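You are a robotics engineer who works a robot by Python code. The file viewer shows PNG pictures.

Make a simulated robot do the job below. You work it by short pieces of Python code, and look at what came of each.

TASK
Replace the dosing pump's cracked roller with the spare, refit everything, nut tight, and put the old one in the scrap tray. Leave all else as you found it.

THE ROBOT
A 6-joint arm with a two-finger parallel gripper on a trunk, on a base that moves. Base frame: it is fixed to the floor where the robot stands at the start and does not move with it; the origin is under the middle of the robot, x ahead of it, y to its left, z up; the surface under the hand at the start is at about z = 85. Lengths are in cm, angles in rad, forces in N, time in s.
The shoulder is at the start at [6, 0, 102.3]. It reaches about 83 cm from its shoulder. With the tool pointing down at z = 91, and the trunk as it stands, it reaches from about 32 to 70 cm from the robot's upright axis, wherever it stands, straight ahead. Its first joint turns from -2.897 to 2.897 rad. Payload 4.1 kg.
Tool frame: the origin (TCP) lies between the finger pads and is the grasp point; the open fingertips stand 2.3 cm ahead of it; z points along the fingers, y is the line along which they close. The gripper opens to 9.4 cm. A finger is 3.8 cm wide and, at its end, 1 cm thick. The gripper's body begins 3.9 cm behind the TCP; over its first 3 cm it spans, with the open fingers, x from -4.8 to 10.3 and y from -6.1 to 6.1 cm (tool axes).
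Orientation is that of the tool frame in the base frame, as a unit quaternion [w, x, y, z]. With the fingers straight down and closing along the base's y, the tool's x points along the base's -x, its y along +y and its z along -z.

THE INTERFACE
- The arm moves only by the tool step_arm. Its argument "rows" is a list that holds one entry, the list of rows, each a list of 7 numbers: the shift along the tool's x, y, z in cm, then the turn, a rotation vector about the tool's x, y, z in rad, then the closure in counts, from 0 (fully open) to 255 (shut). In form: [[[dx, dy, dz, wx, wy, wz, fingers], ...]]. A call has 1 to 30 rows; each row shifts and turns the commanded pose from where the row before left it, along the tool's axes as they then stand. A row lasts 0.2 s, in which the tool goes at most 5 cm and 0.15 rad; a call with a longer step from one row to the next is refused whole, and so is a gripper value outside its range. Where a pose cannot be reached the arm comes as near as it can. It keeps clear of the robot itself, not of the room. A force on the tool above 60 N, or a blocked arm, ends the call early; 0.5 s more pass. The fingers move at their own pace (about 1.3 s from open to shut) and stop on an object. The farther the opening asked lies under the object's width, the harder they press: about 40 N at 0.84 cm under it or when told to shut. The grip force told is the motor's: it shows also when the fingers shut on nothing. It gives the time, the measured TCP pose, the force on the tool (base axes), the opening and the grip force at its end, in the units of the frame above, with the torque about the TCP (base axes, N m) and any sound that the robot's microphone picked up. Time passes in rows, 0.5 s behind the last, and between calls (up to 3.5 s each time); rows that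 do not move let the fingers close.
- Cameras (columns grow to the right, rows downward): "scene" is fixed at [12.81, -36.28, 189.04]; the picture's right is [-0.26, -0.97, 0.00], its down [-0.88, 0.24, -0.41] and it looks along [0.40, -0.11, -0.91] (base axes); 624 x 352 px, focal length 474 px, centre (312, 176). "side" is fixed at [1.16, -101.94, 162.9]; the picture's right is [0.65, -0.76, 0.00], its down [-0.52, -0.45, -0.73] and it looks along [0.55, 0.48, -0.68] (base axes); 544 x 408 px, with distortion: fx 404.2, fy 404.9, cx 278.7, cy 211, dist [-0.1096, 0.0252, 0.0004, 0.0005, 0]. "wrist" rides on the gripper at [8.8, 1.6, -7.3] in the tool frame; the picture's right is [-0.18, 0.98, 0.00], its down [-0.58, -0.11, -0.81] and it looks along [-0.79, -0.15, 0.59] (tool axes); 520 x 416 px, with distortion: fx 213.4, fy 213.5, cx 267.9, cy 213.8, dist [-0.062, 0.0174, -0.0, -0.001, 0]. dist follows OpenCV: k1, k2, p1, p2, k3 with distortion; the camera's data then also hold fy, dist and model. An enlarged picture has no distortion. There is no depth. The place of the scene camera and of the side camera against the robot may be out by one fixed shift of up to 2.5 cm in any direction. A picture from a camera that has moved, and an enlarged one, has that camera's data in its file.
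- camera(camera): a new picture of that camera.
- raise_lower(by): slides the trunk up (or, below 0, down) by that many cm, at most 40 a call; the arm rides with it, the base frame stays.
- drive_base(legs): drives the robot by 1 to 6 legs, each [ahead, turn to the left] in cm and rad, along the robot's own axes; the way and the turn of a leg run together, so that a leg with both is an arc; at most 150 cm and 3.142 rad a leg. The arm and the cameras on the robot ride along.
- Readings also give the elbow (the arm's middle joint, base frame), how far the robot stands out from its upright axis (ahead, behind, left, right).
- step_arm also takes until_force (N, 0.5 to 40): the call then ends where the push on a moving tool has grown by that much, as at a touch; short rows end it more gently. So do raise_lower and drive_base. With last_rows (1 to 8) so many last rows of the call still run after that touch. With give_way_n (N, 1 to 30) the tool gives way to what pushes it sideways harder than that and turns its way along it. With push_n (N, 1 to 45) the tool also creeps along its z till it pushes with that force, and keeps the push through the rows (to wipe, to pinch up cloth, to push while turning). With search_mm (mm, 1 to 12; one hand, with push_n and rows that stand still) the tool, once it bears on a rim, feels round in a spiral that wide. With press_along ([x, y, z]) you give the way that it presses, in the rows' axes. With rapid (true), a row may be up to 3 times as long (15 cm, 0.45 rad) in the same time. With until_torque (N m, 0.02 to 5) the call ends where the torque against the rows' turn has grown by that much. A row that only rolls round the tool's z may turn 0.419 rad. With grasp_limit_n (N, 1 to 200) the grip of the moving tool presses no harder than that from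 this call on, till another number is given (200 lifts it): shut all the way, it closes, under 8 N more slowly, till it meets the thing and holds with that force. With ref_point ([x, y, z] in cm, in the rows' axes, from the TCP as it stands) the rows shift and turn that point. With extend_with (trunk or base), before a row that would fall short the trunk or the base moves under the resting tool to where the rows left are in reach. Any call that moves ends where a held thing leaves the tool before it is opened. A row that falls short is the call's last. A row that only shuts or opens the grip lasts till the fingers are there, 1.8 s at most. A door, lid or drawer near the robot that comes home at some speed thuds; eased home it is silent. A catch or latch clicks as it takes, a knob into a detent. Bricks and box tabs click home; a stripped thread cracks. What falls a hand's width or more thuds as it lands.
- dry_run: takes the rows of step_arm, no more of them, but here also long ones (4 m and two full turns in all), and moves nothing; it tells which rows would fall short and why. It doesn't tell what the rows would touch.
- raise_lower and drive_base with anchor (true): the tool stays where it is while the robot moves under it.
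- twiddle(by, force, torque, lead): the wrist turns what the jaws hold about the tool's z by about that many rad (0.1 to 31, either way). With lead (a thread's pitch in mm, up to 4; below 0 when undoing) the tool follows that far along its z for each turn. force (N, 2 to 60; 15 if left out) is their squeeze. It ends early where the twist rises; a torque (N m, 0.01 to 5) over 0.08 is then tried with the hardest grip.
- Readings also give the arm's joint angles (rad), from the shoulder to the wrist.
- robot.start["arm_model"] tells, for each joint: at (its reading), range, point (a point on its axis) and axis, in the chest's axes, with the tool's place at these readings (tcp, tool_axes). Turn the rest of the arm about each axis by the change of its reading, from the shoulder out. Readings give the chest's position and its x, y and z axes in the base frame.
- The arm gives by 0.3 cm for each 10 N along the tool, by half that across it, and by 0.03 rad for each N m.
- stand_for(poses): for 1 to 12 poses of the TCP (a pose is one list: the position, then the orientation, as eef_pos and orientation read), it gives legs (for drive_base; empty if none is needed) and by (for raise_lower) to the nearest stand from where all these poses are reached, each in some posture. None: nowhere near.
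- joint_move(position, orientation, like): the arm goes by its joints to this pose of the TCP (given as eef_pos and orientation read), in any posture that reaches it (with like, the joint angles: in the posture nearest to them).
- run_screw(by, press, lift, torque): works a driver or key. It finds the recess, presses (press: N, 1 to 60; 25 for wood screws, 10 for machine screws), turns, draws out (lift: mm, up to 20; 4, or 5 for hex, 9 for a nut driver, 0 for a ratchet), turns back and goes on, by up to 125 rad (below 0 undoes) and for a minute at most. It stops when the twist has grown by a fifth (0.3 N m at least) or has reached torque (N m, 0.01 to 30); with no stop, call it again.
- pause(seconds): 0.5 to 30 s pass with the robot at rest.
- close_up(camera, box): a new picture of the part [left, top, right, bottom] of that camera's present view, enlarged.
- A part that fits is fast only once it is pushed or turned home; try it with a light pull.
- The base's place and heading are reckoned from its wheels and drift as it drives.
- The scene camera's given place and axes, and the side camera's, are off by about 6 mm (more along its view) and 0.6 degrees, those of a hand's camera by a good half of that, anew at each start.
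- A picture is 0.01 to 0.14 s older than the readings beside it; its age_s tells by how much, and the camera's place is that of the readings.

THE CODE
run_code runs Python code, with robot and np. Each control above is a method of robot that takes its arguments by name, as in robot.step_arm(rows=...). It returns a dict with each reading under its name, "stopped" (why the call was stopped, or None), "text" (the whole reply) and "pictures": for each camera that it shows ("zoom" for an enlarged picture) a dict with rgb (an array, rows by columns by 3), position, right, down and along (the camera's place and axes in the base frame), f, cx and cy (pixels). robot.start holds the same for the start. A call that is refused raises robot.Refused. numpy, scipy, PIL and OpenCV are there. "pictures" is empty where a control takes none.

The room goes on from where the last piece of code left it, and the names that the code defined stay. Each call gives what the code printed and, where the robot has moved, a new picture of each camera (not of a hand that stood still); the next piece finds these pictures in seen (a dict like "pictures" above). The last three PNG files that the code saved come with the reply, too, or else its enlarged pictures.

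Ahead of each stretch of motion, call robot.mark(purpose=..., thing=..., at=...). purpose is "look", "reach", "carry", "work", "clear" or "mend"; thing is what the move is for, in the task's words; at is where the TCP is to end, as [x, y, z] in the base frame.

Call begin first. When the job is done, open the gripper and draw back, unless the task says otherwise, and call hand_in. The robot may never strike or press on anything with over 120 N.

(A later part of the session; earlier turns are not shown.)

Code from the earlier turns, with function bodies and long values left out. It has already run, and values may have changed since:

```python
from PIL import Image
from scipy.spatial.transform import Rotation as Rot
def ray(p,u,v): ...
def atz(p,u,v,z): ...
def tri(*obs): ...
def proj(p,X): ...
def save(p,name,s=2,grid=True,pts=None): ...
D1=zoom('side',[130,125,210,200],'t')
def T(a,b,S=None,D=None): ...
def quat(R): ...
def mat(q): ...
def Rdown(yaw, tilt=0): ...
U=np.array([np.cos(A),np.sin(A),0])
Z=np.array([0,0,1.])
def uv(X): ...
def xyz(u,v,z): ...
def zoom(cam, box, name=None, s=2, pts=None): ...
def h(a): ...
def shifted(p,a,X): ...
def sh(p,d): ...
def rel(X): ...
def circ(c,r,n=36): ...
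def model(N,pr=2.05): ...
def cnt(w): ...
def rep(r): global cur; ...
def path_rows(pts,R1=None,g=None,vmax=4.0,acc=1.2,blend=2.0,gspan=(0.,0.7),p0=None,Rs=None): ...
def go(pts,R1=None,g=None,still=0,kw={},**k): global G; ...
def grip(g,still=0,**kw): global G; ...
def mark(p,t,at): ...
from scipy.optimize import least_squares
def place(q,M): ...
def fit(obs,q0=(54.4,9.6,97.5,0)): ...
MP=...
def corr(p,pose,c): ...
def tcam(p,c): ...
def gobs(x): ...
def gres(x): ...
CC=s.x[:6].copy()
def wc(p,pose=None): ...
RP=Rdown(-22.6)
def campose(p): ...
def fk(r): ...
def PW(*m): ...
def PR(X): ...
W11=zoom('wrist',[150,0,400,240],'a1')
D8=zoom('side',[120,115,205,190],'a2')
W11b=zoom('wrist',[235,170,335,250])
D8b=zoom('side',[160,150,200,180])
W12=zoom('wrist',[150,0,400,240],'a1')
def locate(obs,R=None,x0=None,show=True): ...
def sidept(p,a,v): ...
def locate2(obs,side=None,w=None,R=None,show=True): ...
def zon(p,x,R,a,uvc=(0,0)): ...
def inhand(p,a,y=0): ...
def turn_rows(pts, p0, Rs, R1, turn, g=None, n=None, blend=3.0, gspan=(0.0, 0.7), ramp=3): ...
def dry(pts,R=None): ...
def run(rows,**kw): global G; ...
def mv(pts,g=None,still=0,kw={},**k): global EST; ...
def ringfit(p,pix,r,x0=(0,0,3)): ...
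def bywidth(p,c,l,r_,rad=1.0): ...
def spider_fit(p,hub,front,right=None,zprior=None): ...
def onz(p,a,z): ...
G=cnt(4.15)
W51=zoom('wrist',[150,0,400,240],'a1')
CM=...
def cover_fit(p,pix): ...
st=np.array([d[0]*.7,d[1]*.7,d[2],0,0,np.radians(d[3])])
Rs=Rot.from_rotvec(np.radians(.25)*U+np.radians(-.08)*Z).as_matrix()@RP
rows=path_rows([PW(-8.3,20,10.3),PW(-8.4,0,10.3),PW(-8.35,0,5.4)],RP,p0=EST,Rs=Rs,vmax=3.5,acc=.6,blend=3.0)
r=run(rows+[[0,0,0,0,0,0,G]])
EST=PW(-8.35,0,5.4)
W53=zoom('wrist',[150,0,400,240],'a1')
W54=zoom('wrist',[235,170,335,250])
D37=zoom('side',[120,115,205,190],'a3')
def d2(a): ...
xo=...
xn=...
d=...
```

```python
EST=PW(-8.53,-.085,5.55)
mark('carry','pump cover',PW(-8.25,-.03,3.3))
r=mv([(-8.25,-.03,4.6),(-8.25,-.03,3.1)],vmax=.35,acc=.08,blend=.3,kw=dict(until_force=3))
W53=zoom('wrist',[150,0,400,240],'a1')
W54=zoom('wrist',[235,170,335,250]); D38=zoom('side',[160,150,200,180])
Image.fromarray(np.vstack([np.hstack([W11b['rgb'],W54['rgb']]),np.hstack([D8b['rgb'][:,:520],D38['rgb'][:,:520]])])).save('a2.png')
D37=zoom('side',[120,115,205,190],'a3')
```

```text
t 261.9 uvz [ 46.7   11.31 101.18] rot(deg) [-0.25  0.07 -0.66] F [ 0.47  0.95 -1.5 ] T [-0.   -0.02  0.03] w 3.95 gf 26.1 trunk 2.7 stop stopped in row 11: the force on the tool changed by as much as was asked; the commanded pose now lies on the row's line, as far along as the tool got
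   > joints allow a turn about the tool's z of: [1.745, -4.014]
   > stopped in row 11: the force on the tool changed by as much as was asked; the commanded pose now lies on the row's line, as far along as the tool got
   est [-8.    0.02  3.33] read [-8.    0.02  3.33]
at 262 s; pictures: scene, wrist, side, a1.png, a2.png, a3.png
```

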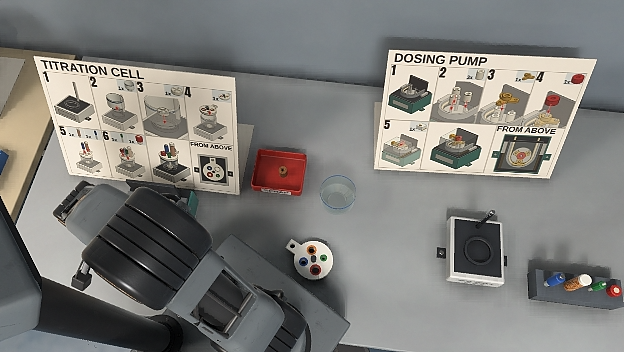

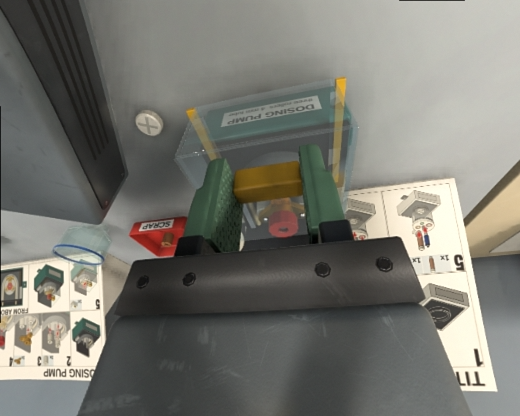

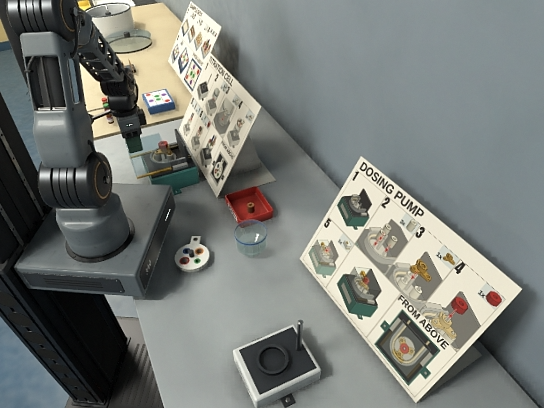

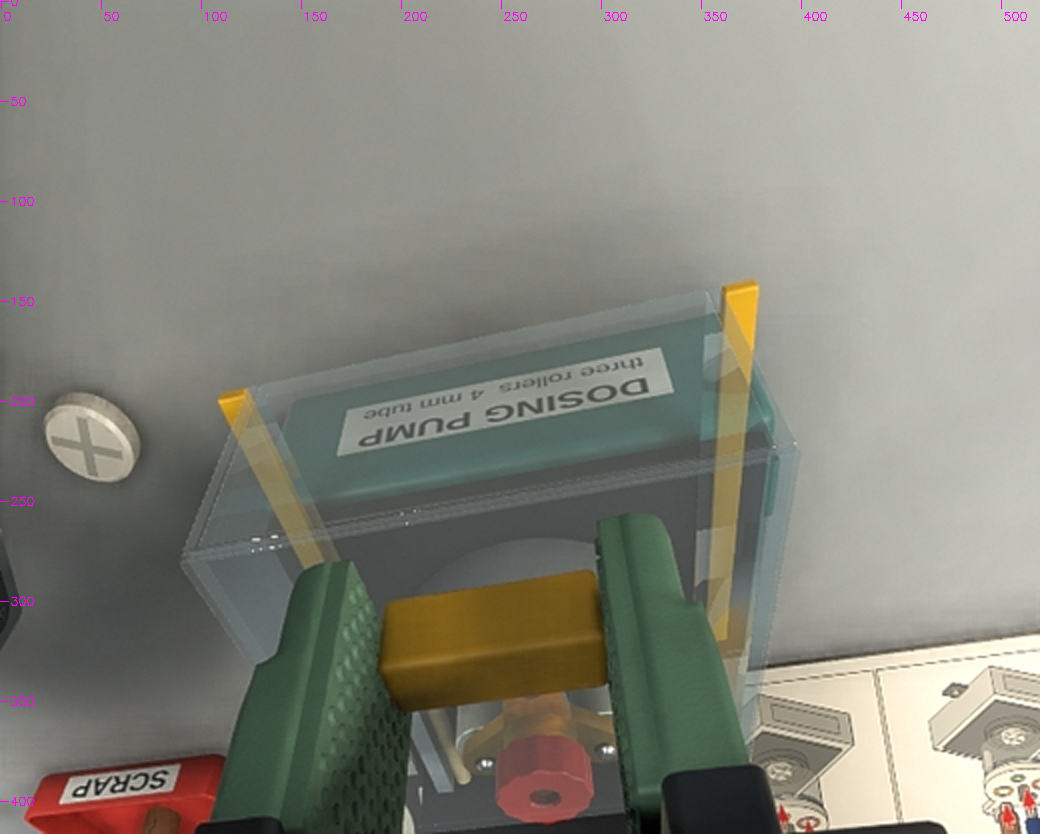

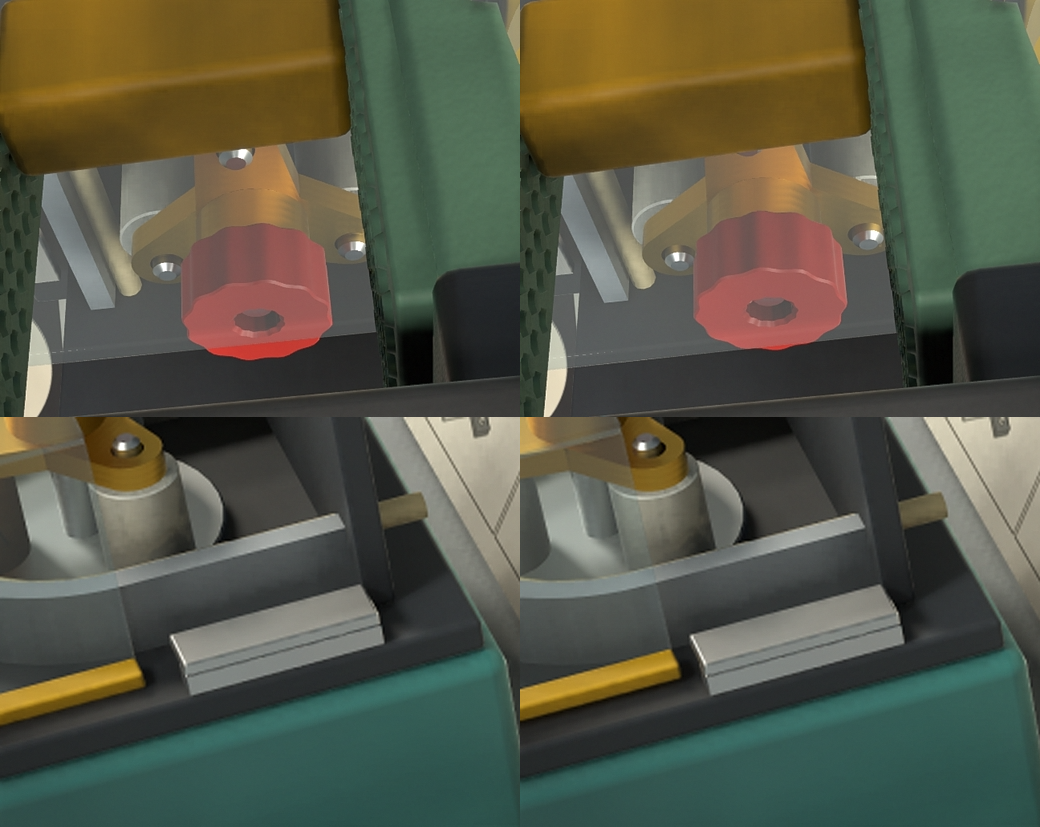

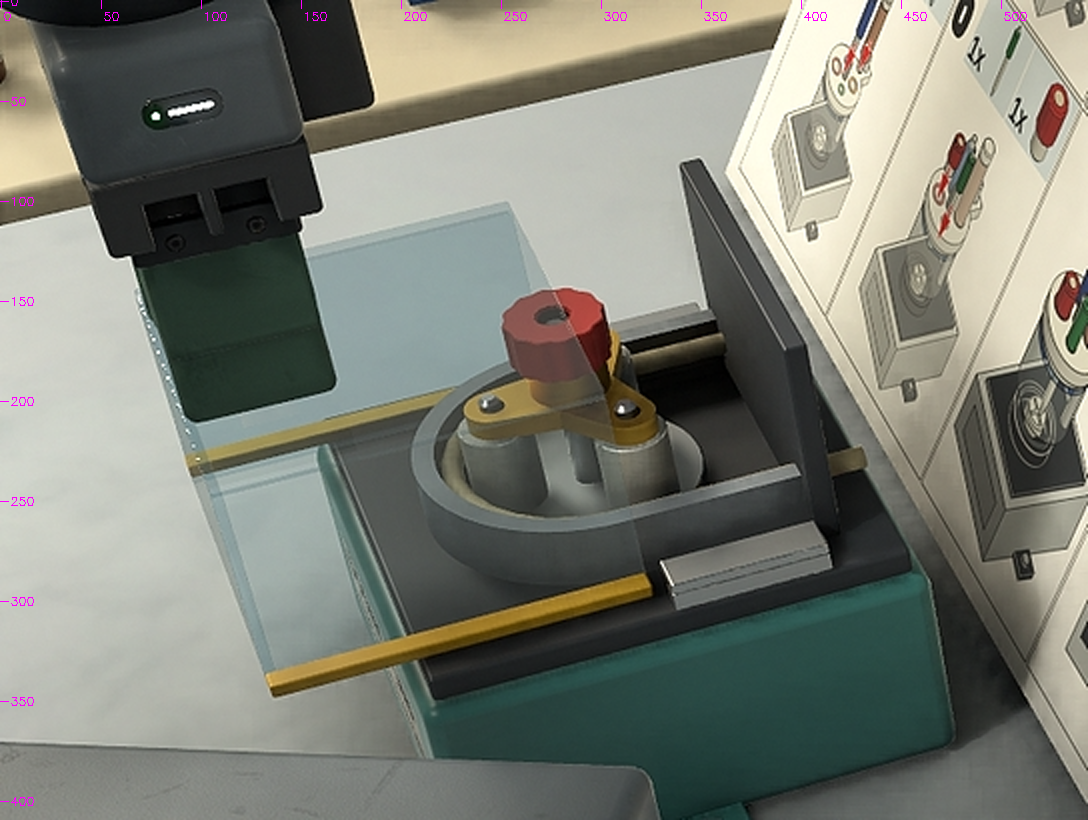

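```python
xn=locate2([(W54,MP['nut'],d2((771.5-520,310))),(W54,MP['pinR'],d2((679-520,263))),(W54,MP['pinL'],d2((867-520,242)))],(D37,(175,243),(256,225)))
print(xn-xo)
for p,x_,L in ((W53,xn,[(337,456),(673,392)]),):
    wq=wc(p,(PW(*x_),RP)); out=[]
    for a in L:
        o,d=ray(wq,*h(a)); n=PW(1,0,0)-PW(0,0,0); out.append(PR(o+d*((PW(-6.45,0,0)-o)@n)/(d@n)))
    print('label',out)
```

```text
TCP rel [-8.026  0.06   3.366] res [-0.8 -0.1  0.1 -0.4  0.3 -0.4 -0.3  1.   0.   0.5]
[0.413 0.089 0.014]
label [array([-6.45, -4.9 , -8.47]), array([-6.45,  4.79, -8.55])]
at 262 s; pictures: none, as the robot has not moved
```

```python
EST=PW(-8.03,.06,3.365)
mark('work','pump cover',PW(-3.1,-.03,3.33))
r=mv([(-7.7,-.03,3.335),(-2.95,-.03,3.325)],vmax=.35,acc=.07,blend=.15,kw=dict(until_force=12))
W55=zoom('wrist',[160,10,390,240],'a1')
D39=zoom('side',[130,115,205,185],'a2')
```

```text
t 266.0 uvz [ 51.48  11.27 101.19] rot(deg) [-0.13  0.09 -0.66] F [-3.4   1.96  0.2 ] T [ 0.02  0.05 -0.07] w 3.95 gf 27.4 trunk 2.7 stop None
   > joints allow a turn about the tool's z of: [1.92, -4.014]
   est [-2.95 -0.03  3.33] read [-3.22  0.    3.34]
at 266 s; pictures: scene, wrist, side, a1.png, a2.png
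```

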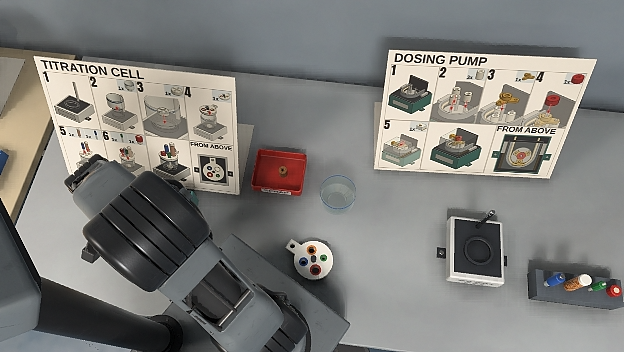

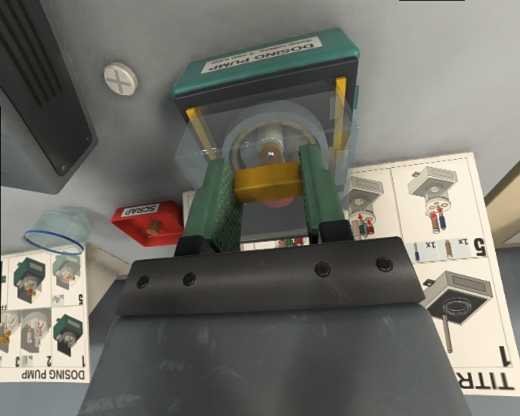

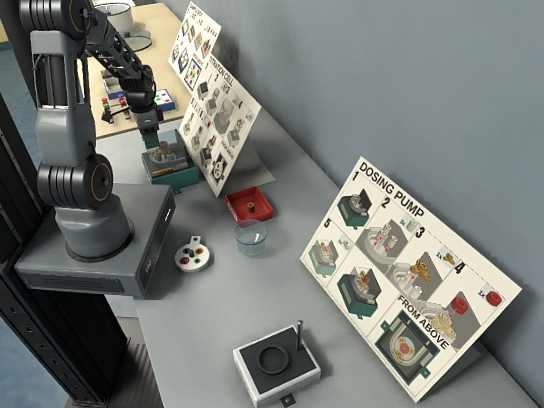

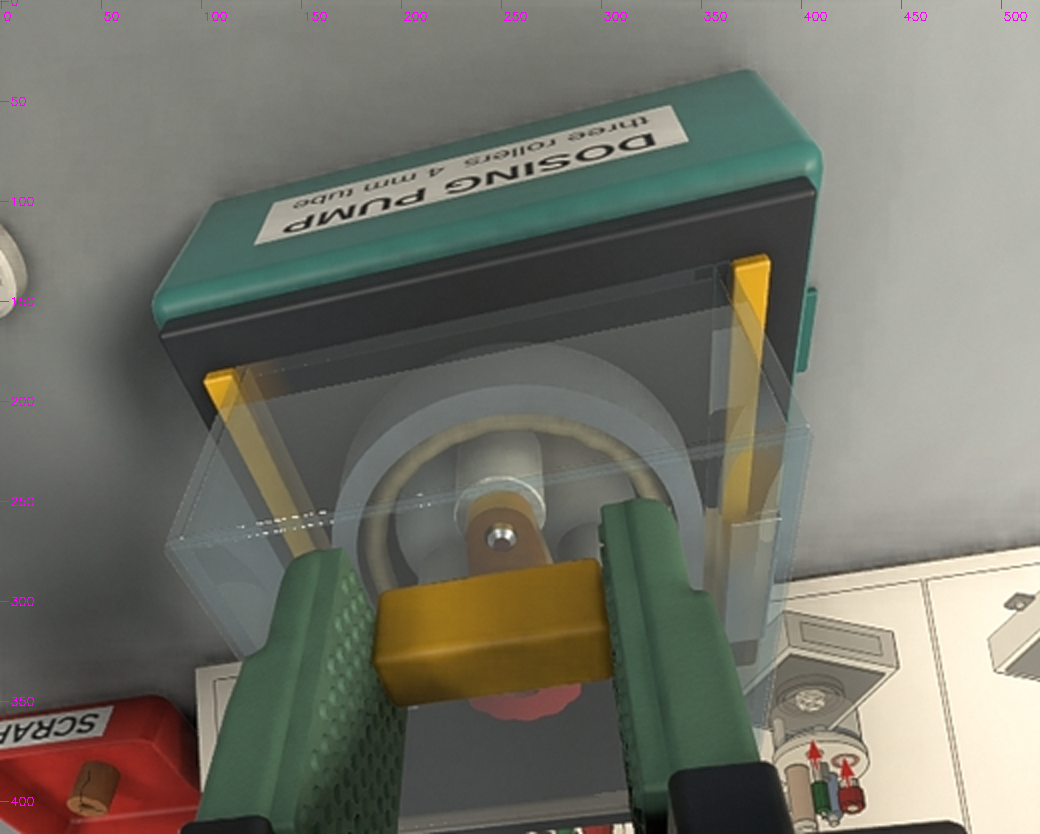

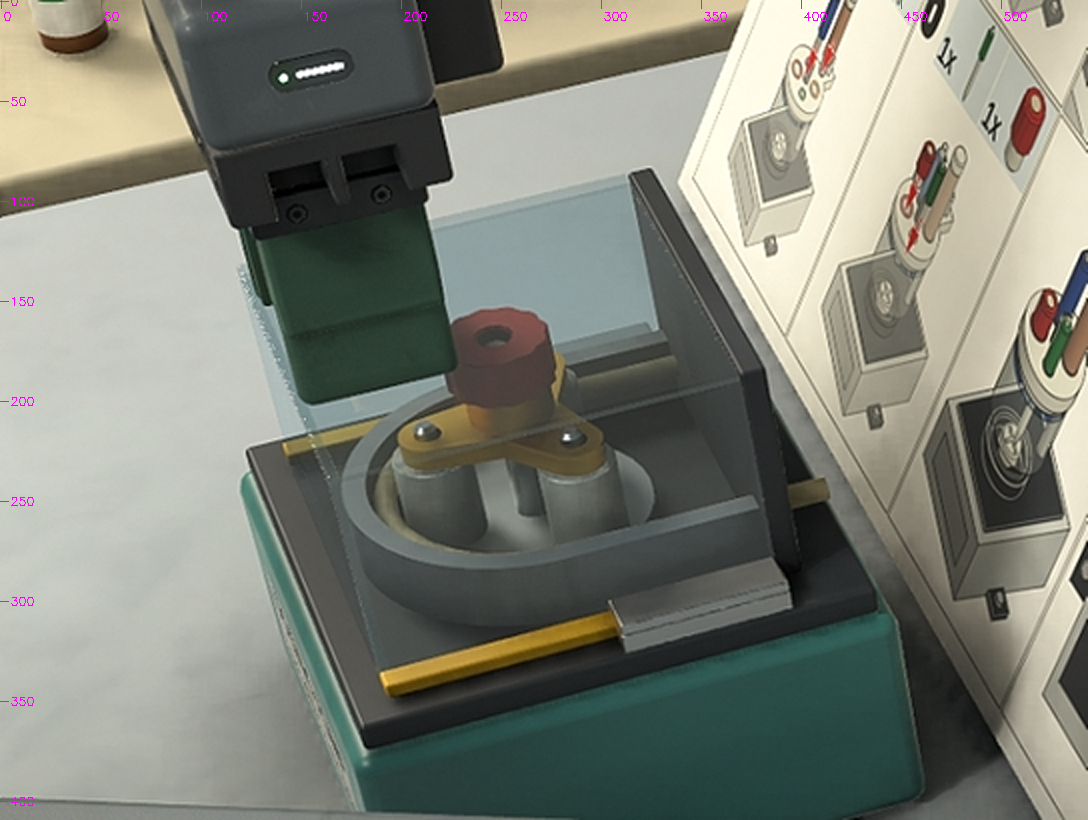

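```python
EST=PW(-3.1,-.02,3.33)
mark('clear','pump cover',PW(-4.5,-3,16))
r=grip(cnt(5.6))
r=mv([(-3.1,0,8),(-4.5,-3,16)],g=0.,gspan=(0,.8),acc=.8,still=1)
D40=zoom('side',[130,125,210,200])
Image.fromarray(np.hstack([D1['rgb'],D40['rgb']])).save('a1.png')
W56=zoom('wrist',[130,0,400,200],'a2')
D41=zoom('side',[150,170,300,285],'a3')
```

```text
t 267.0 uvz [ 51.56  11.25 100.98] rot(deg) [-0.13  0.09 -0.66] F [ 0.11 -0.28 -0.1 ] T [0.   0.02 0.  ] w 5.65 gf 0.1 trunk 2.7 stop None
   > mean force: [-1.95, 0.75, 0.7]
   > joints allow a turn about the tool's z of: [1.92, -4.014]
t 269.0 uvz [ 50.2    8.33 113.86] rot(deg) [ 0.    0.   -0.66] F [-0.47 -0.95 -1.2 ] T [0.01 0.04 0.02] w 9.43 gf 0.1 trunk 2.7 stop None
   > joints allow a turn about the tool's z of: [1.92, -4.014]
   est [-4.5 -3.  16. ] read [-4.48 -2.94 16.01]
at 269 s; pictures: scene, wrist, side, a1.png, a2.png, a3.png
```

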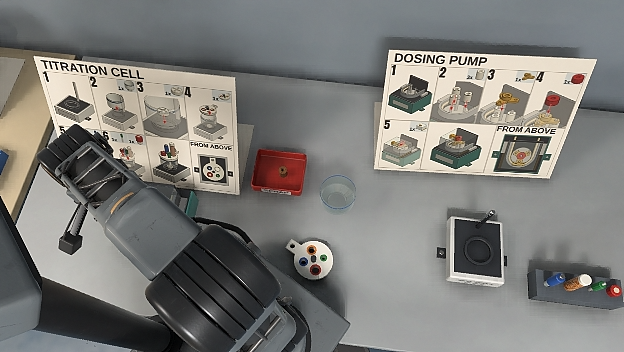

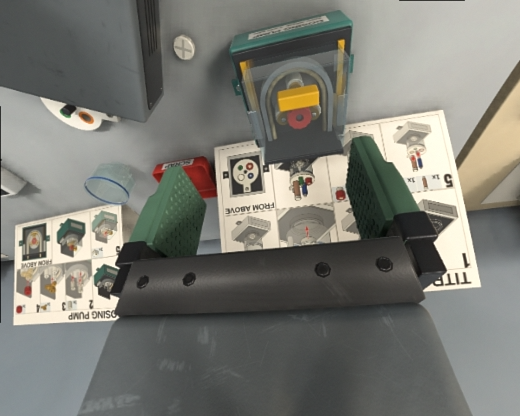

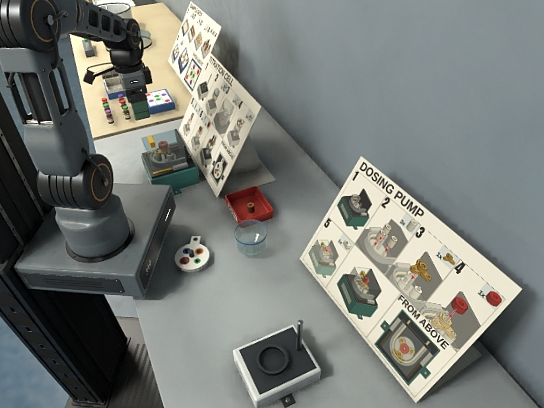

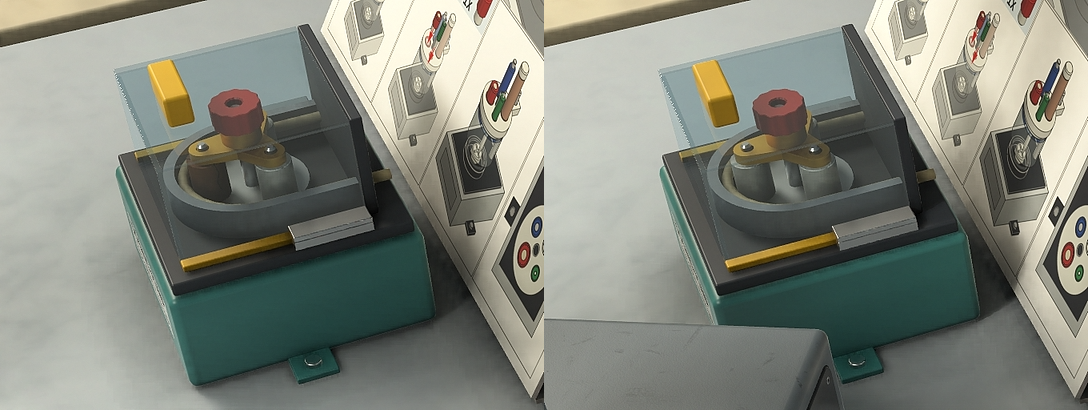

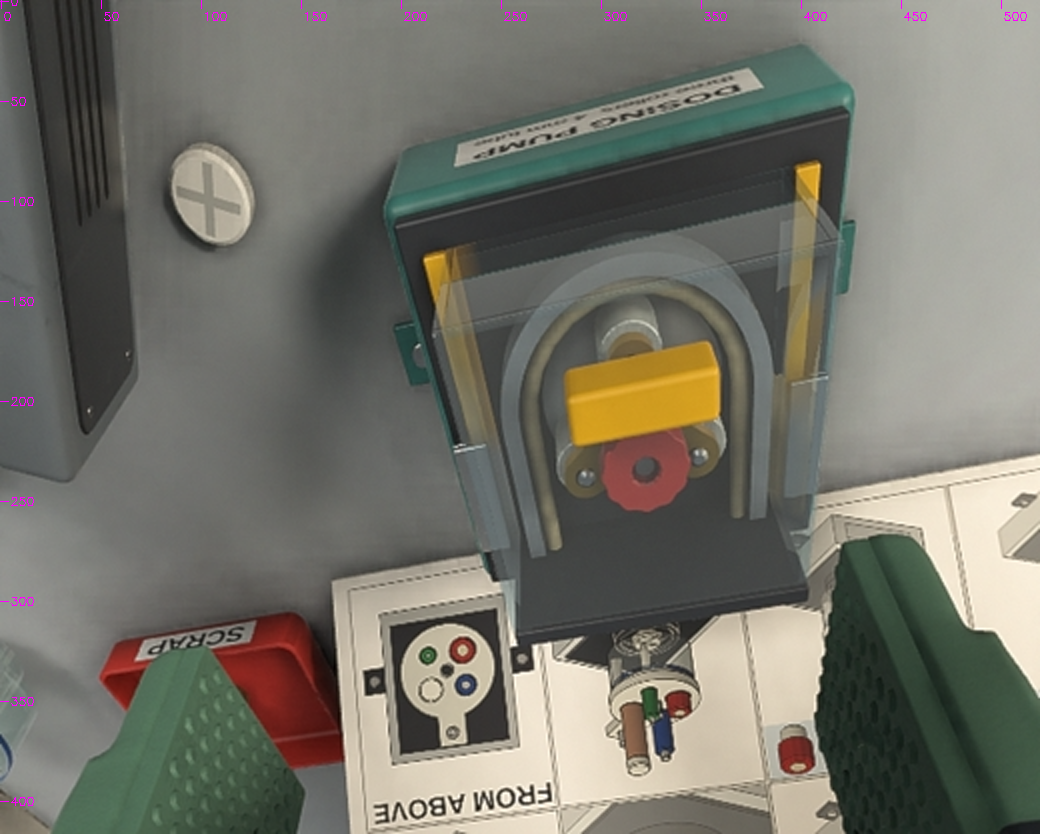

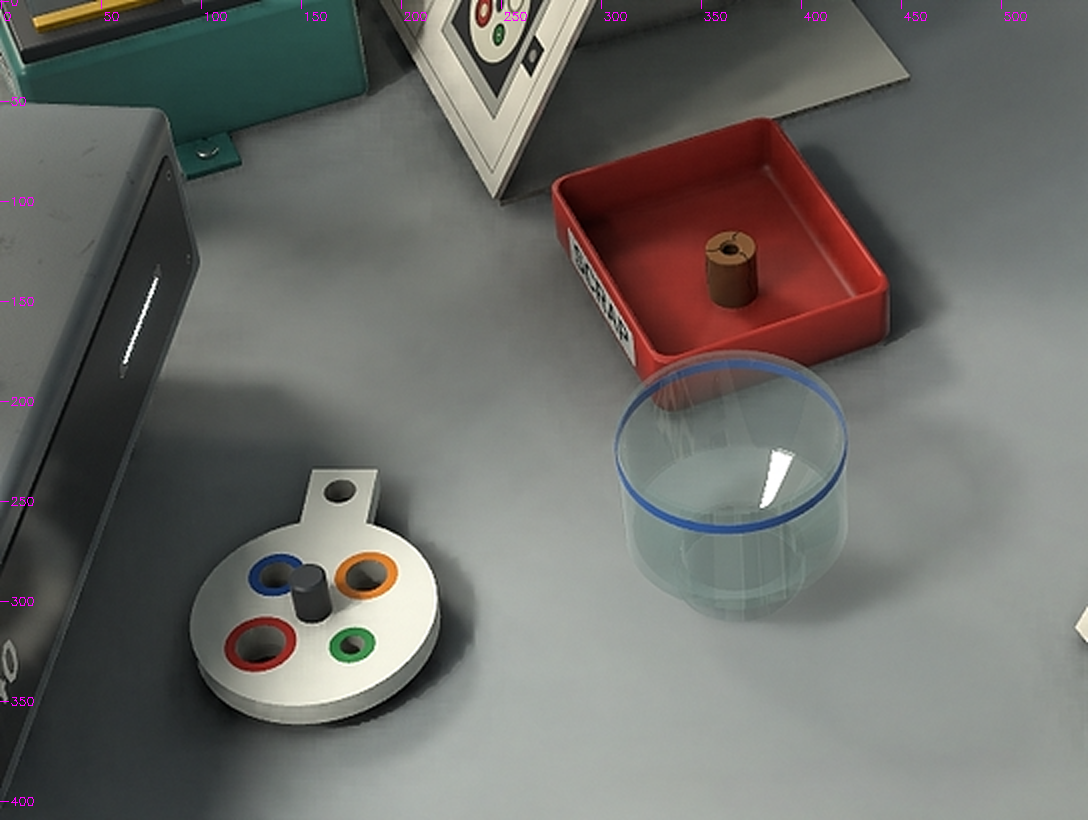

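Request:
hand_in()

```text
Handed in.
```

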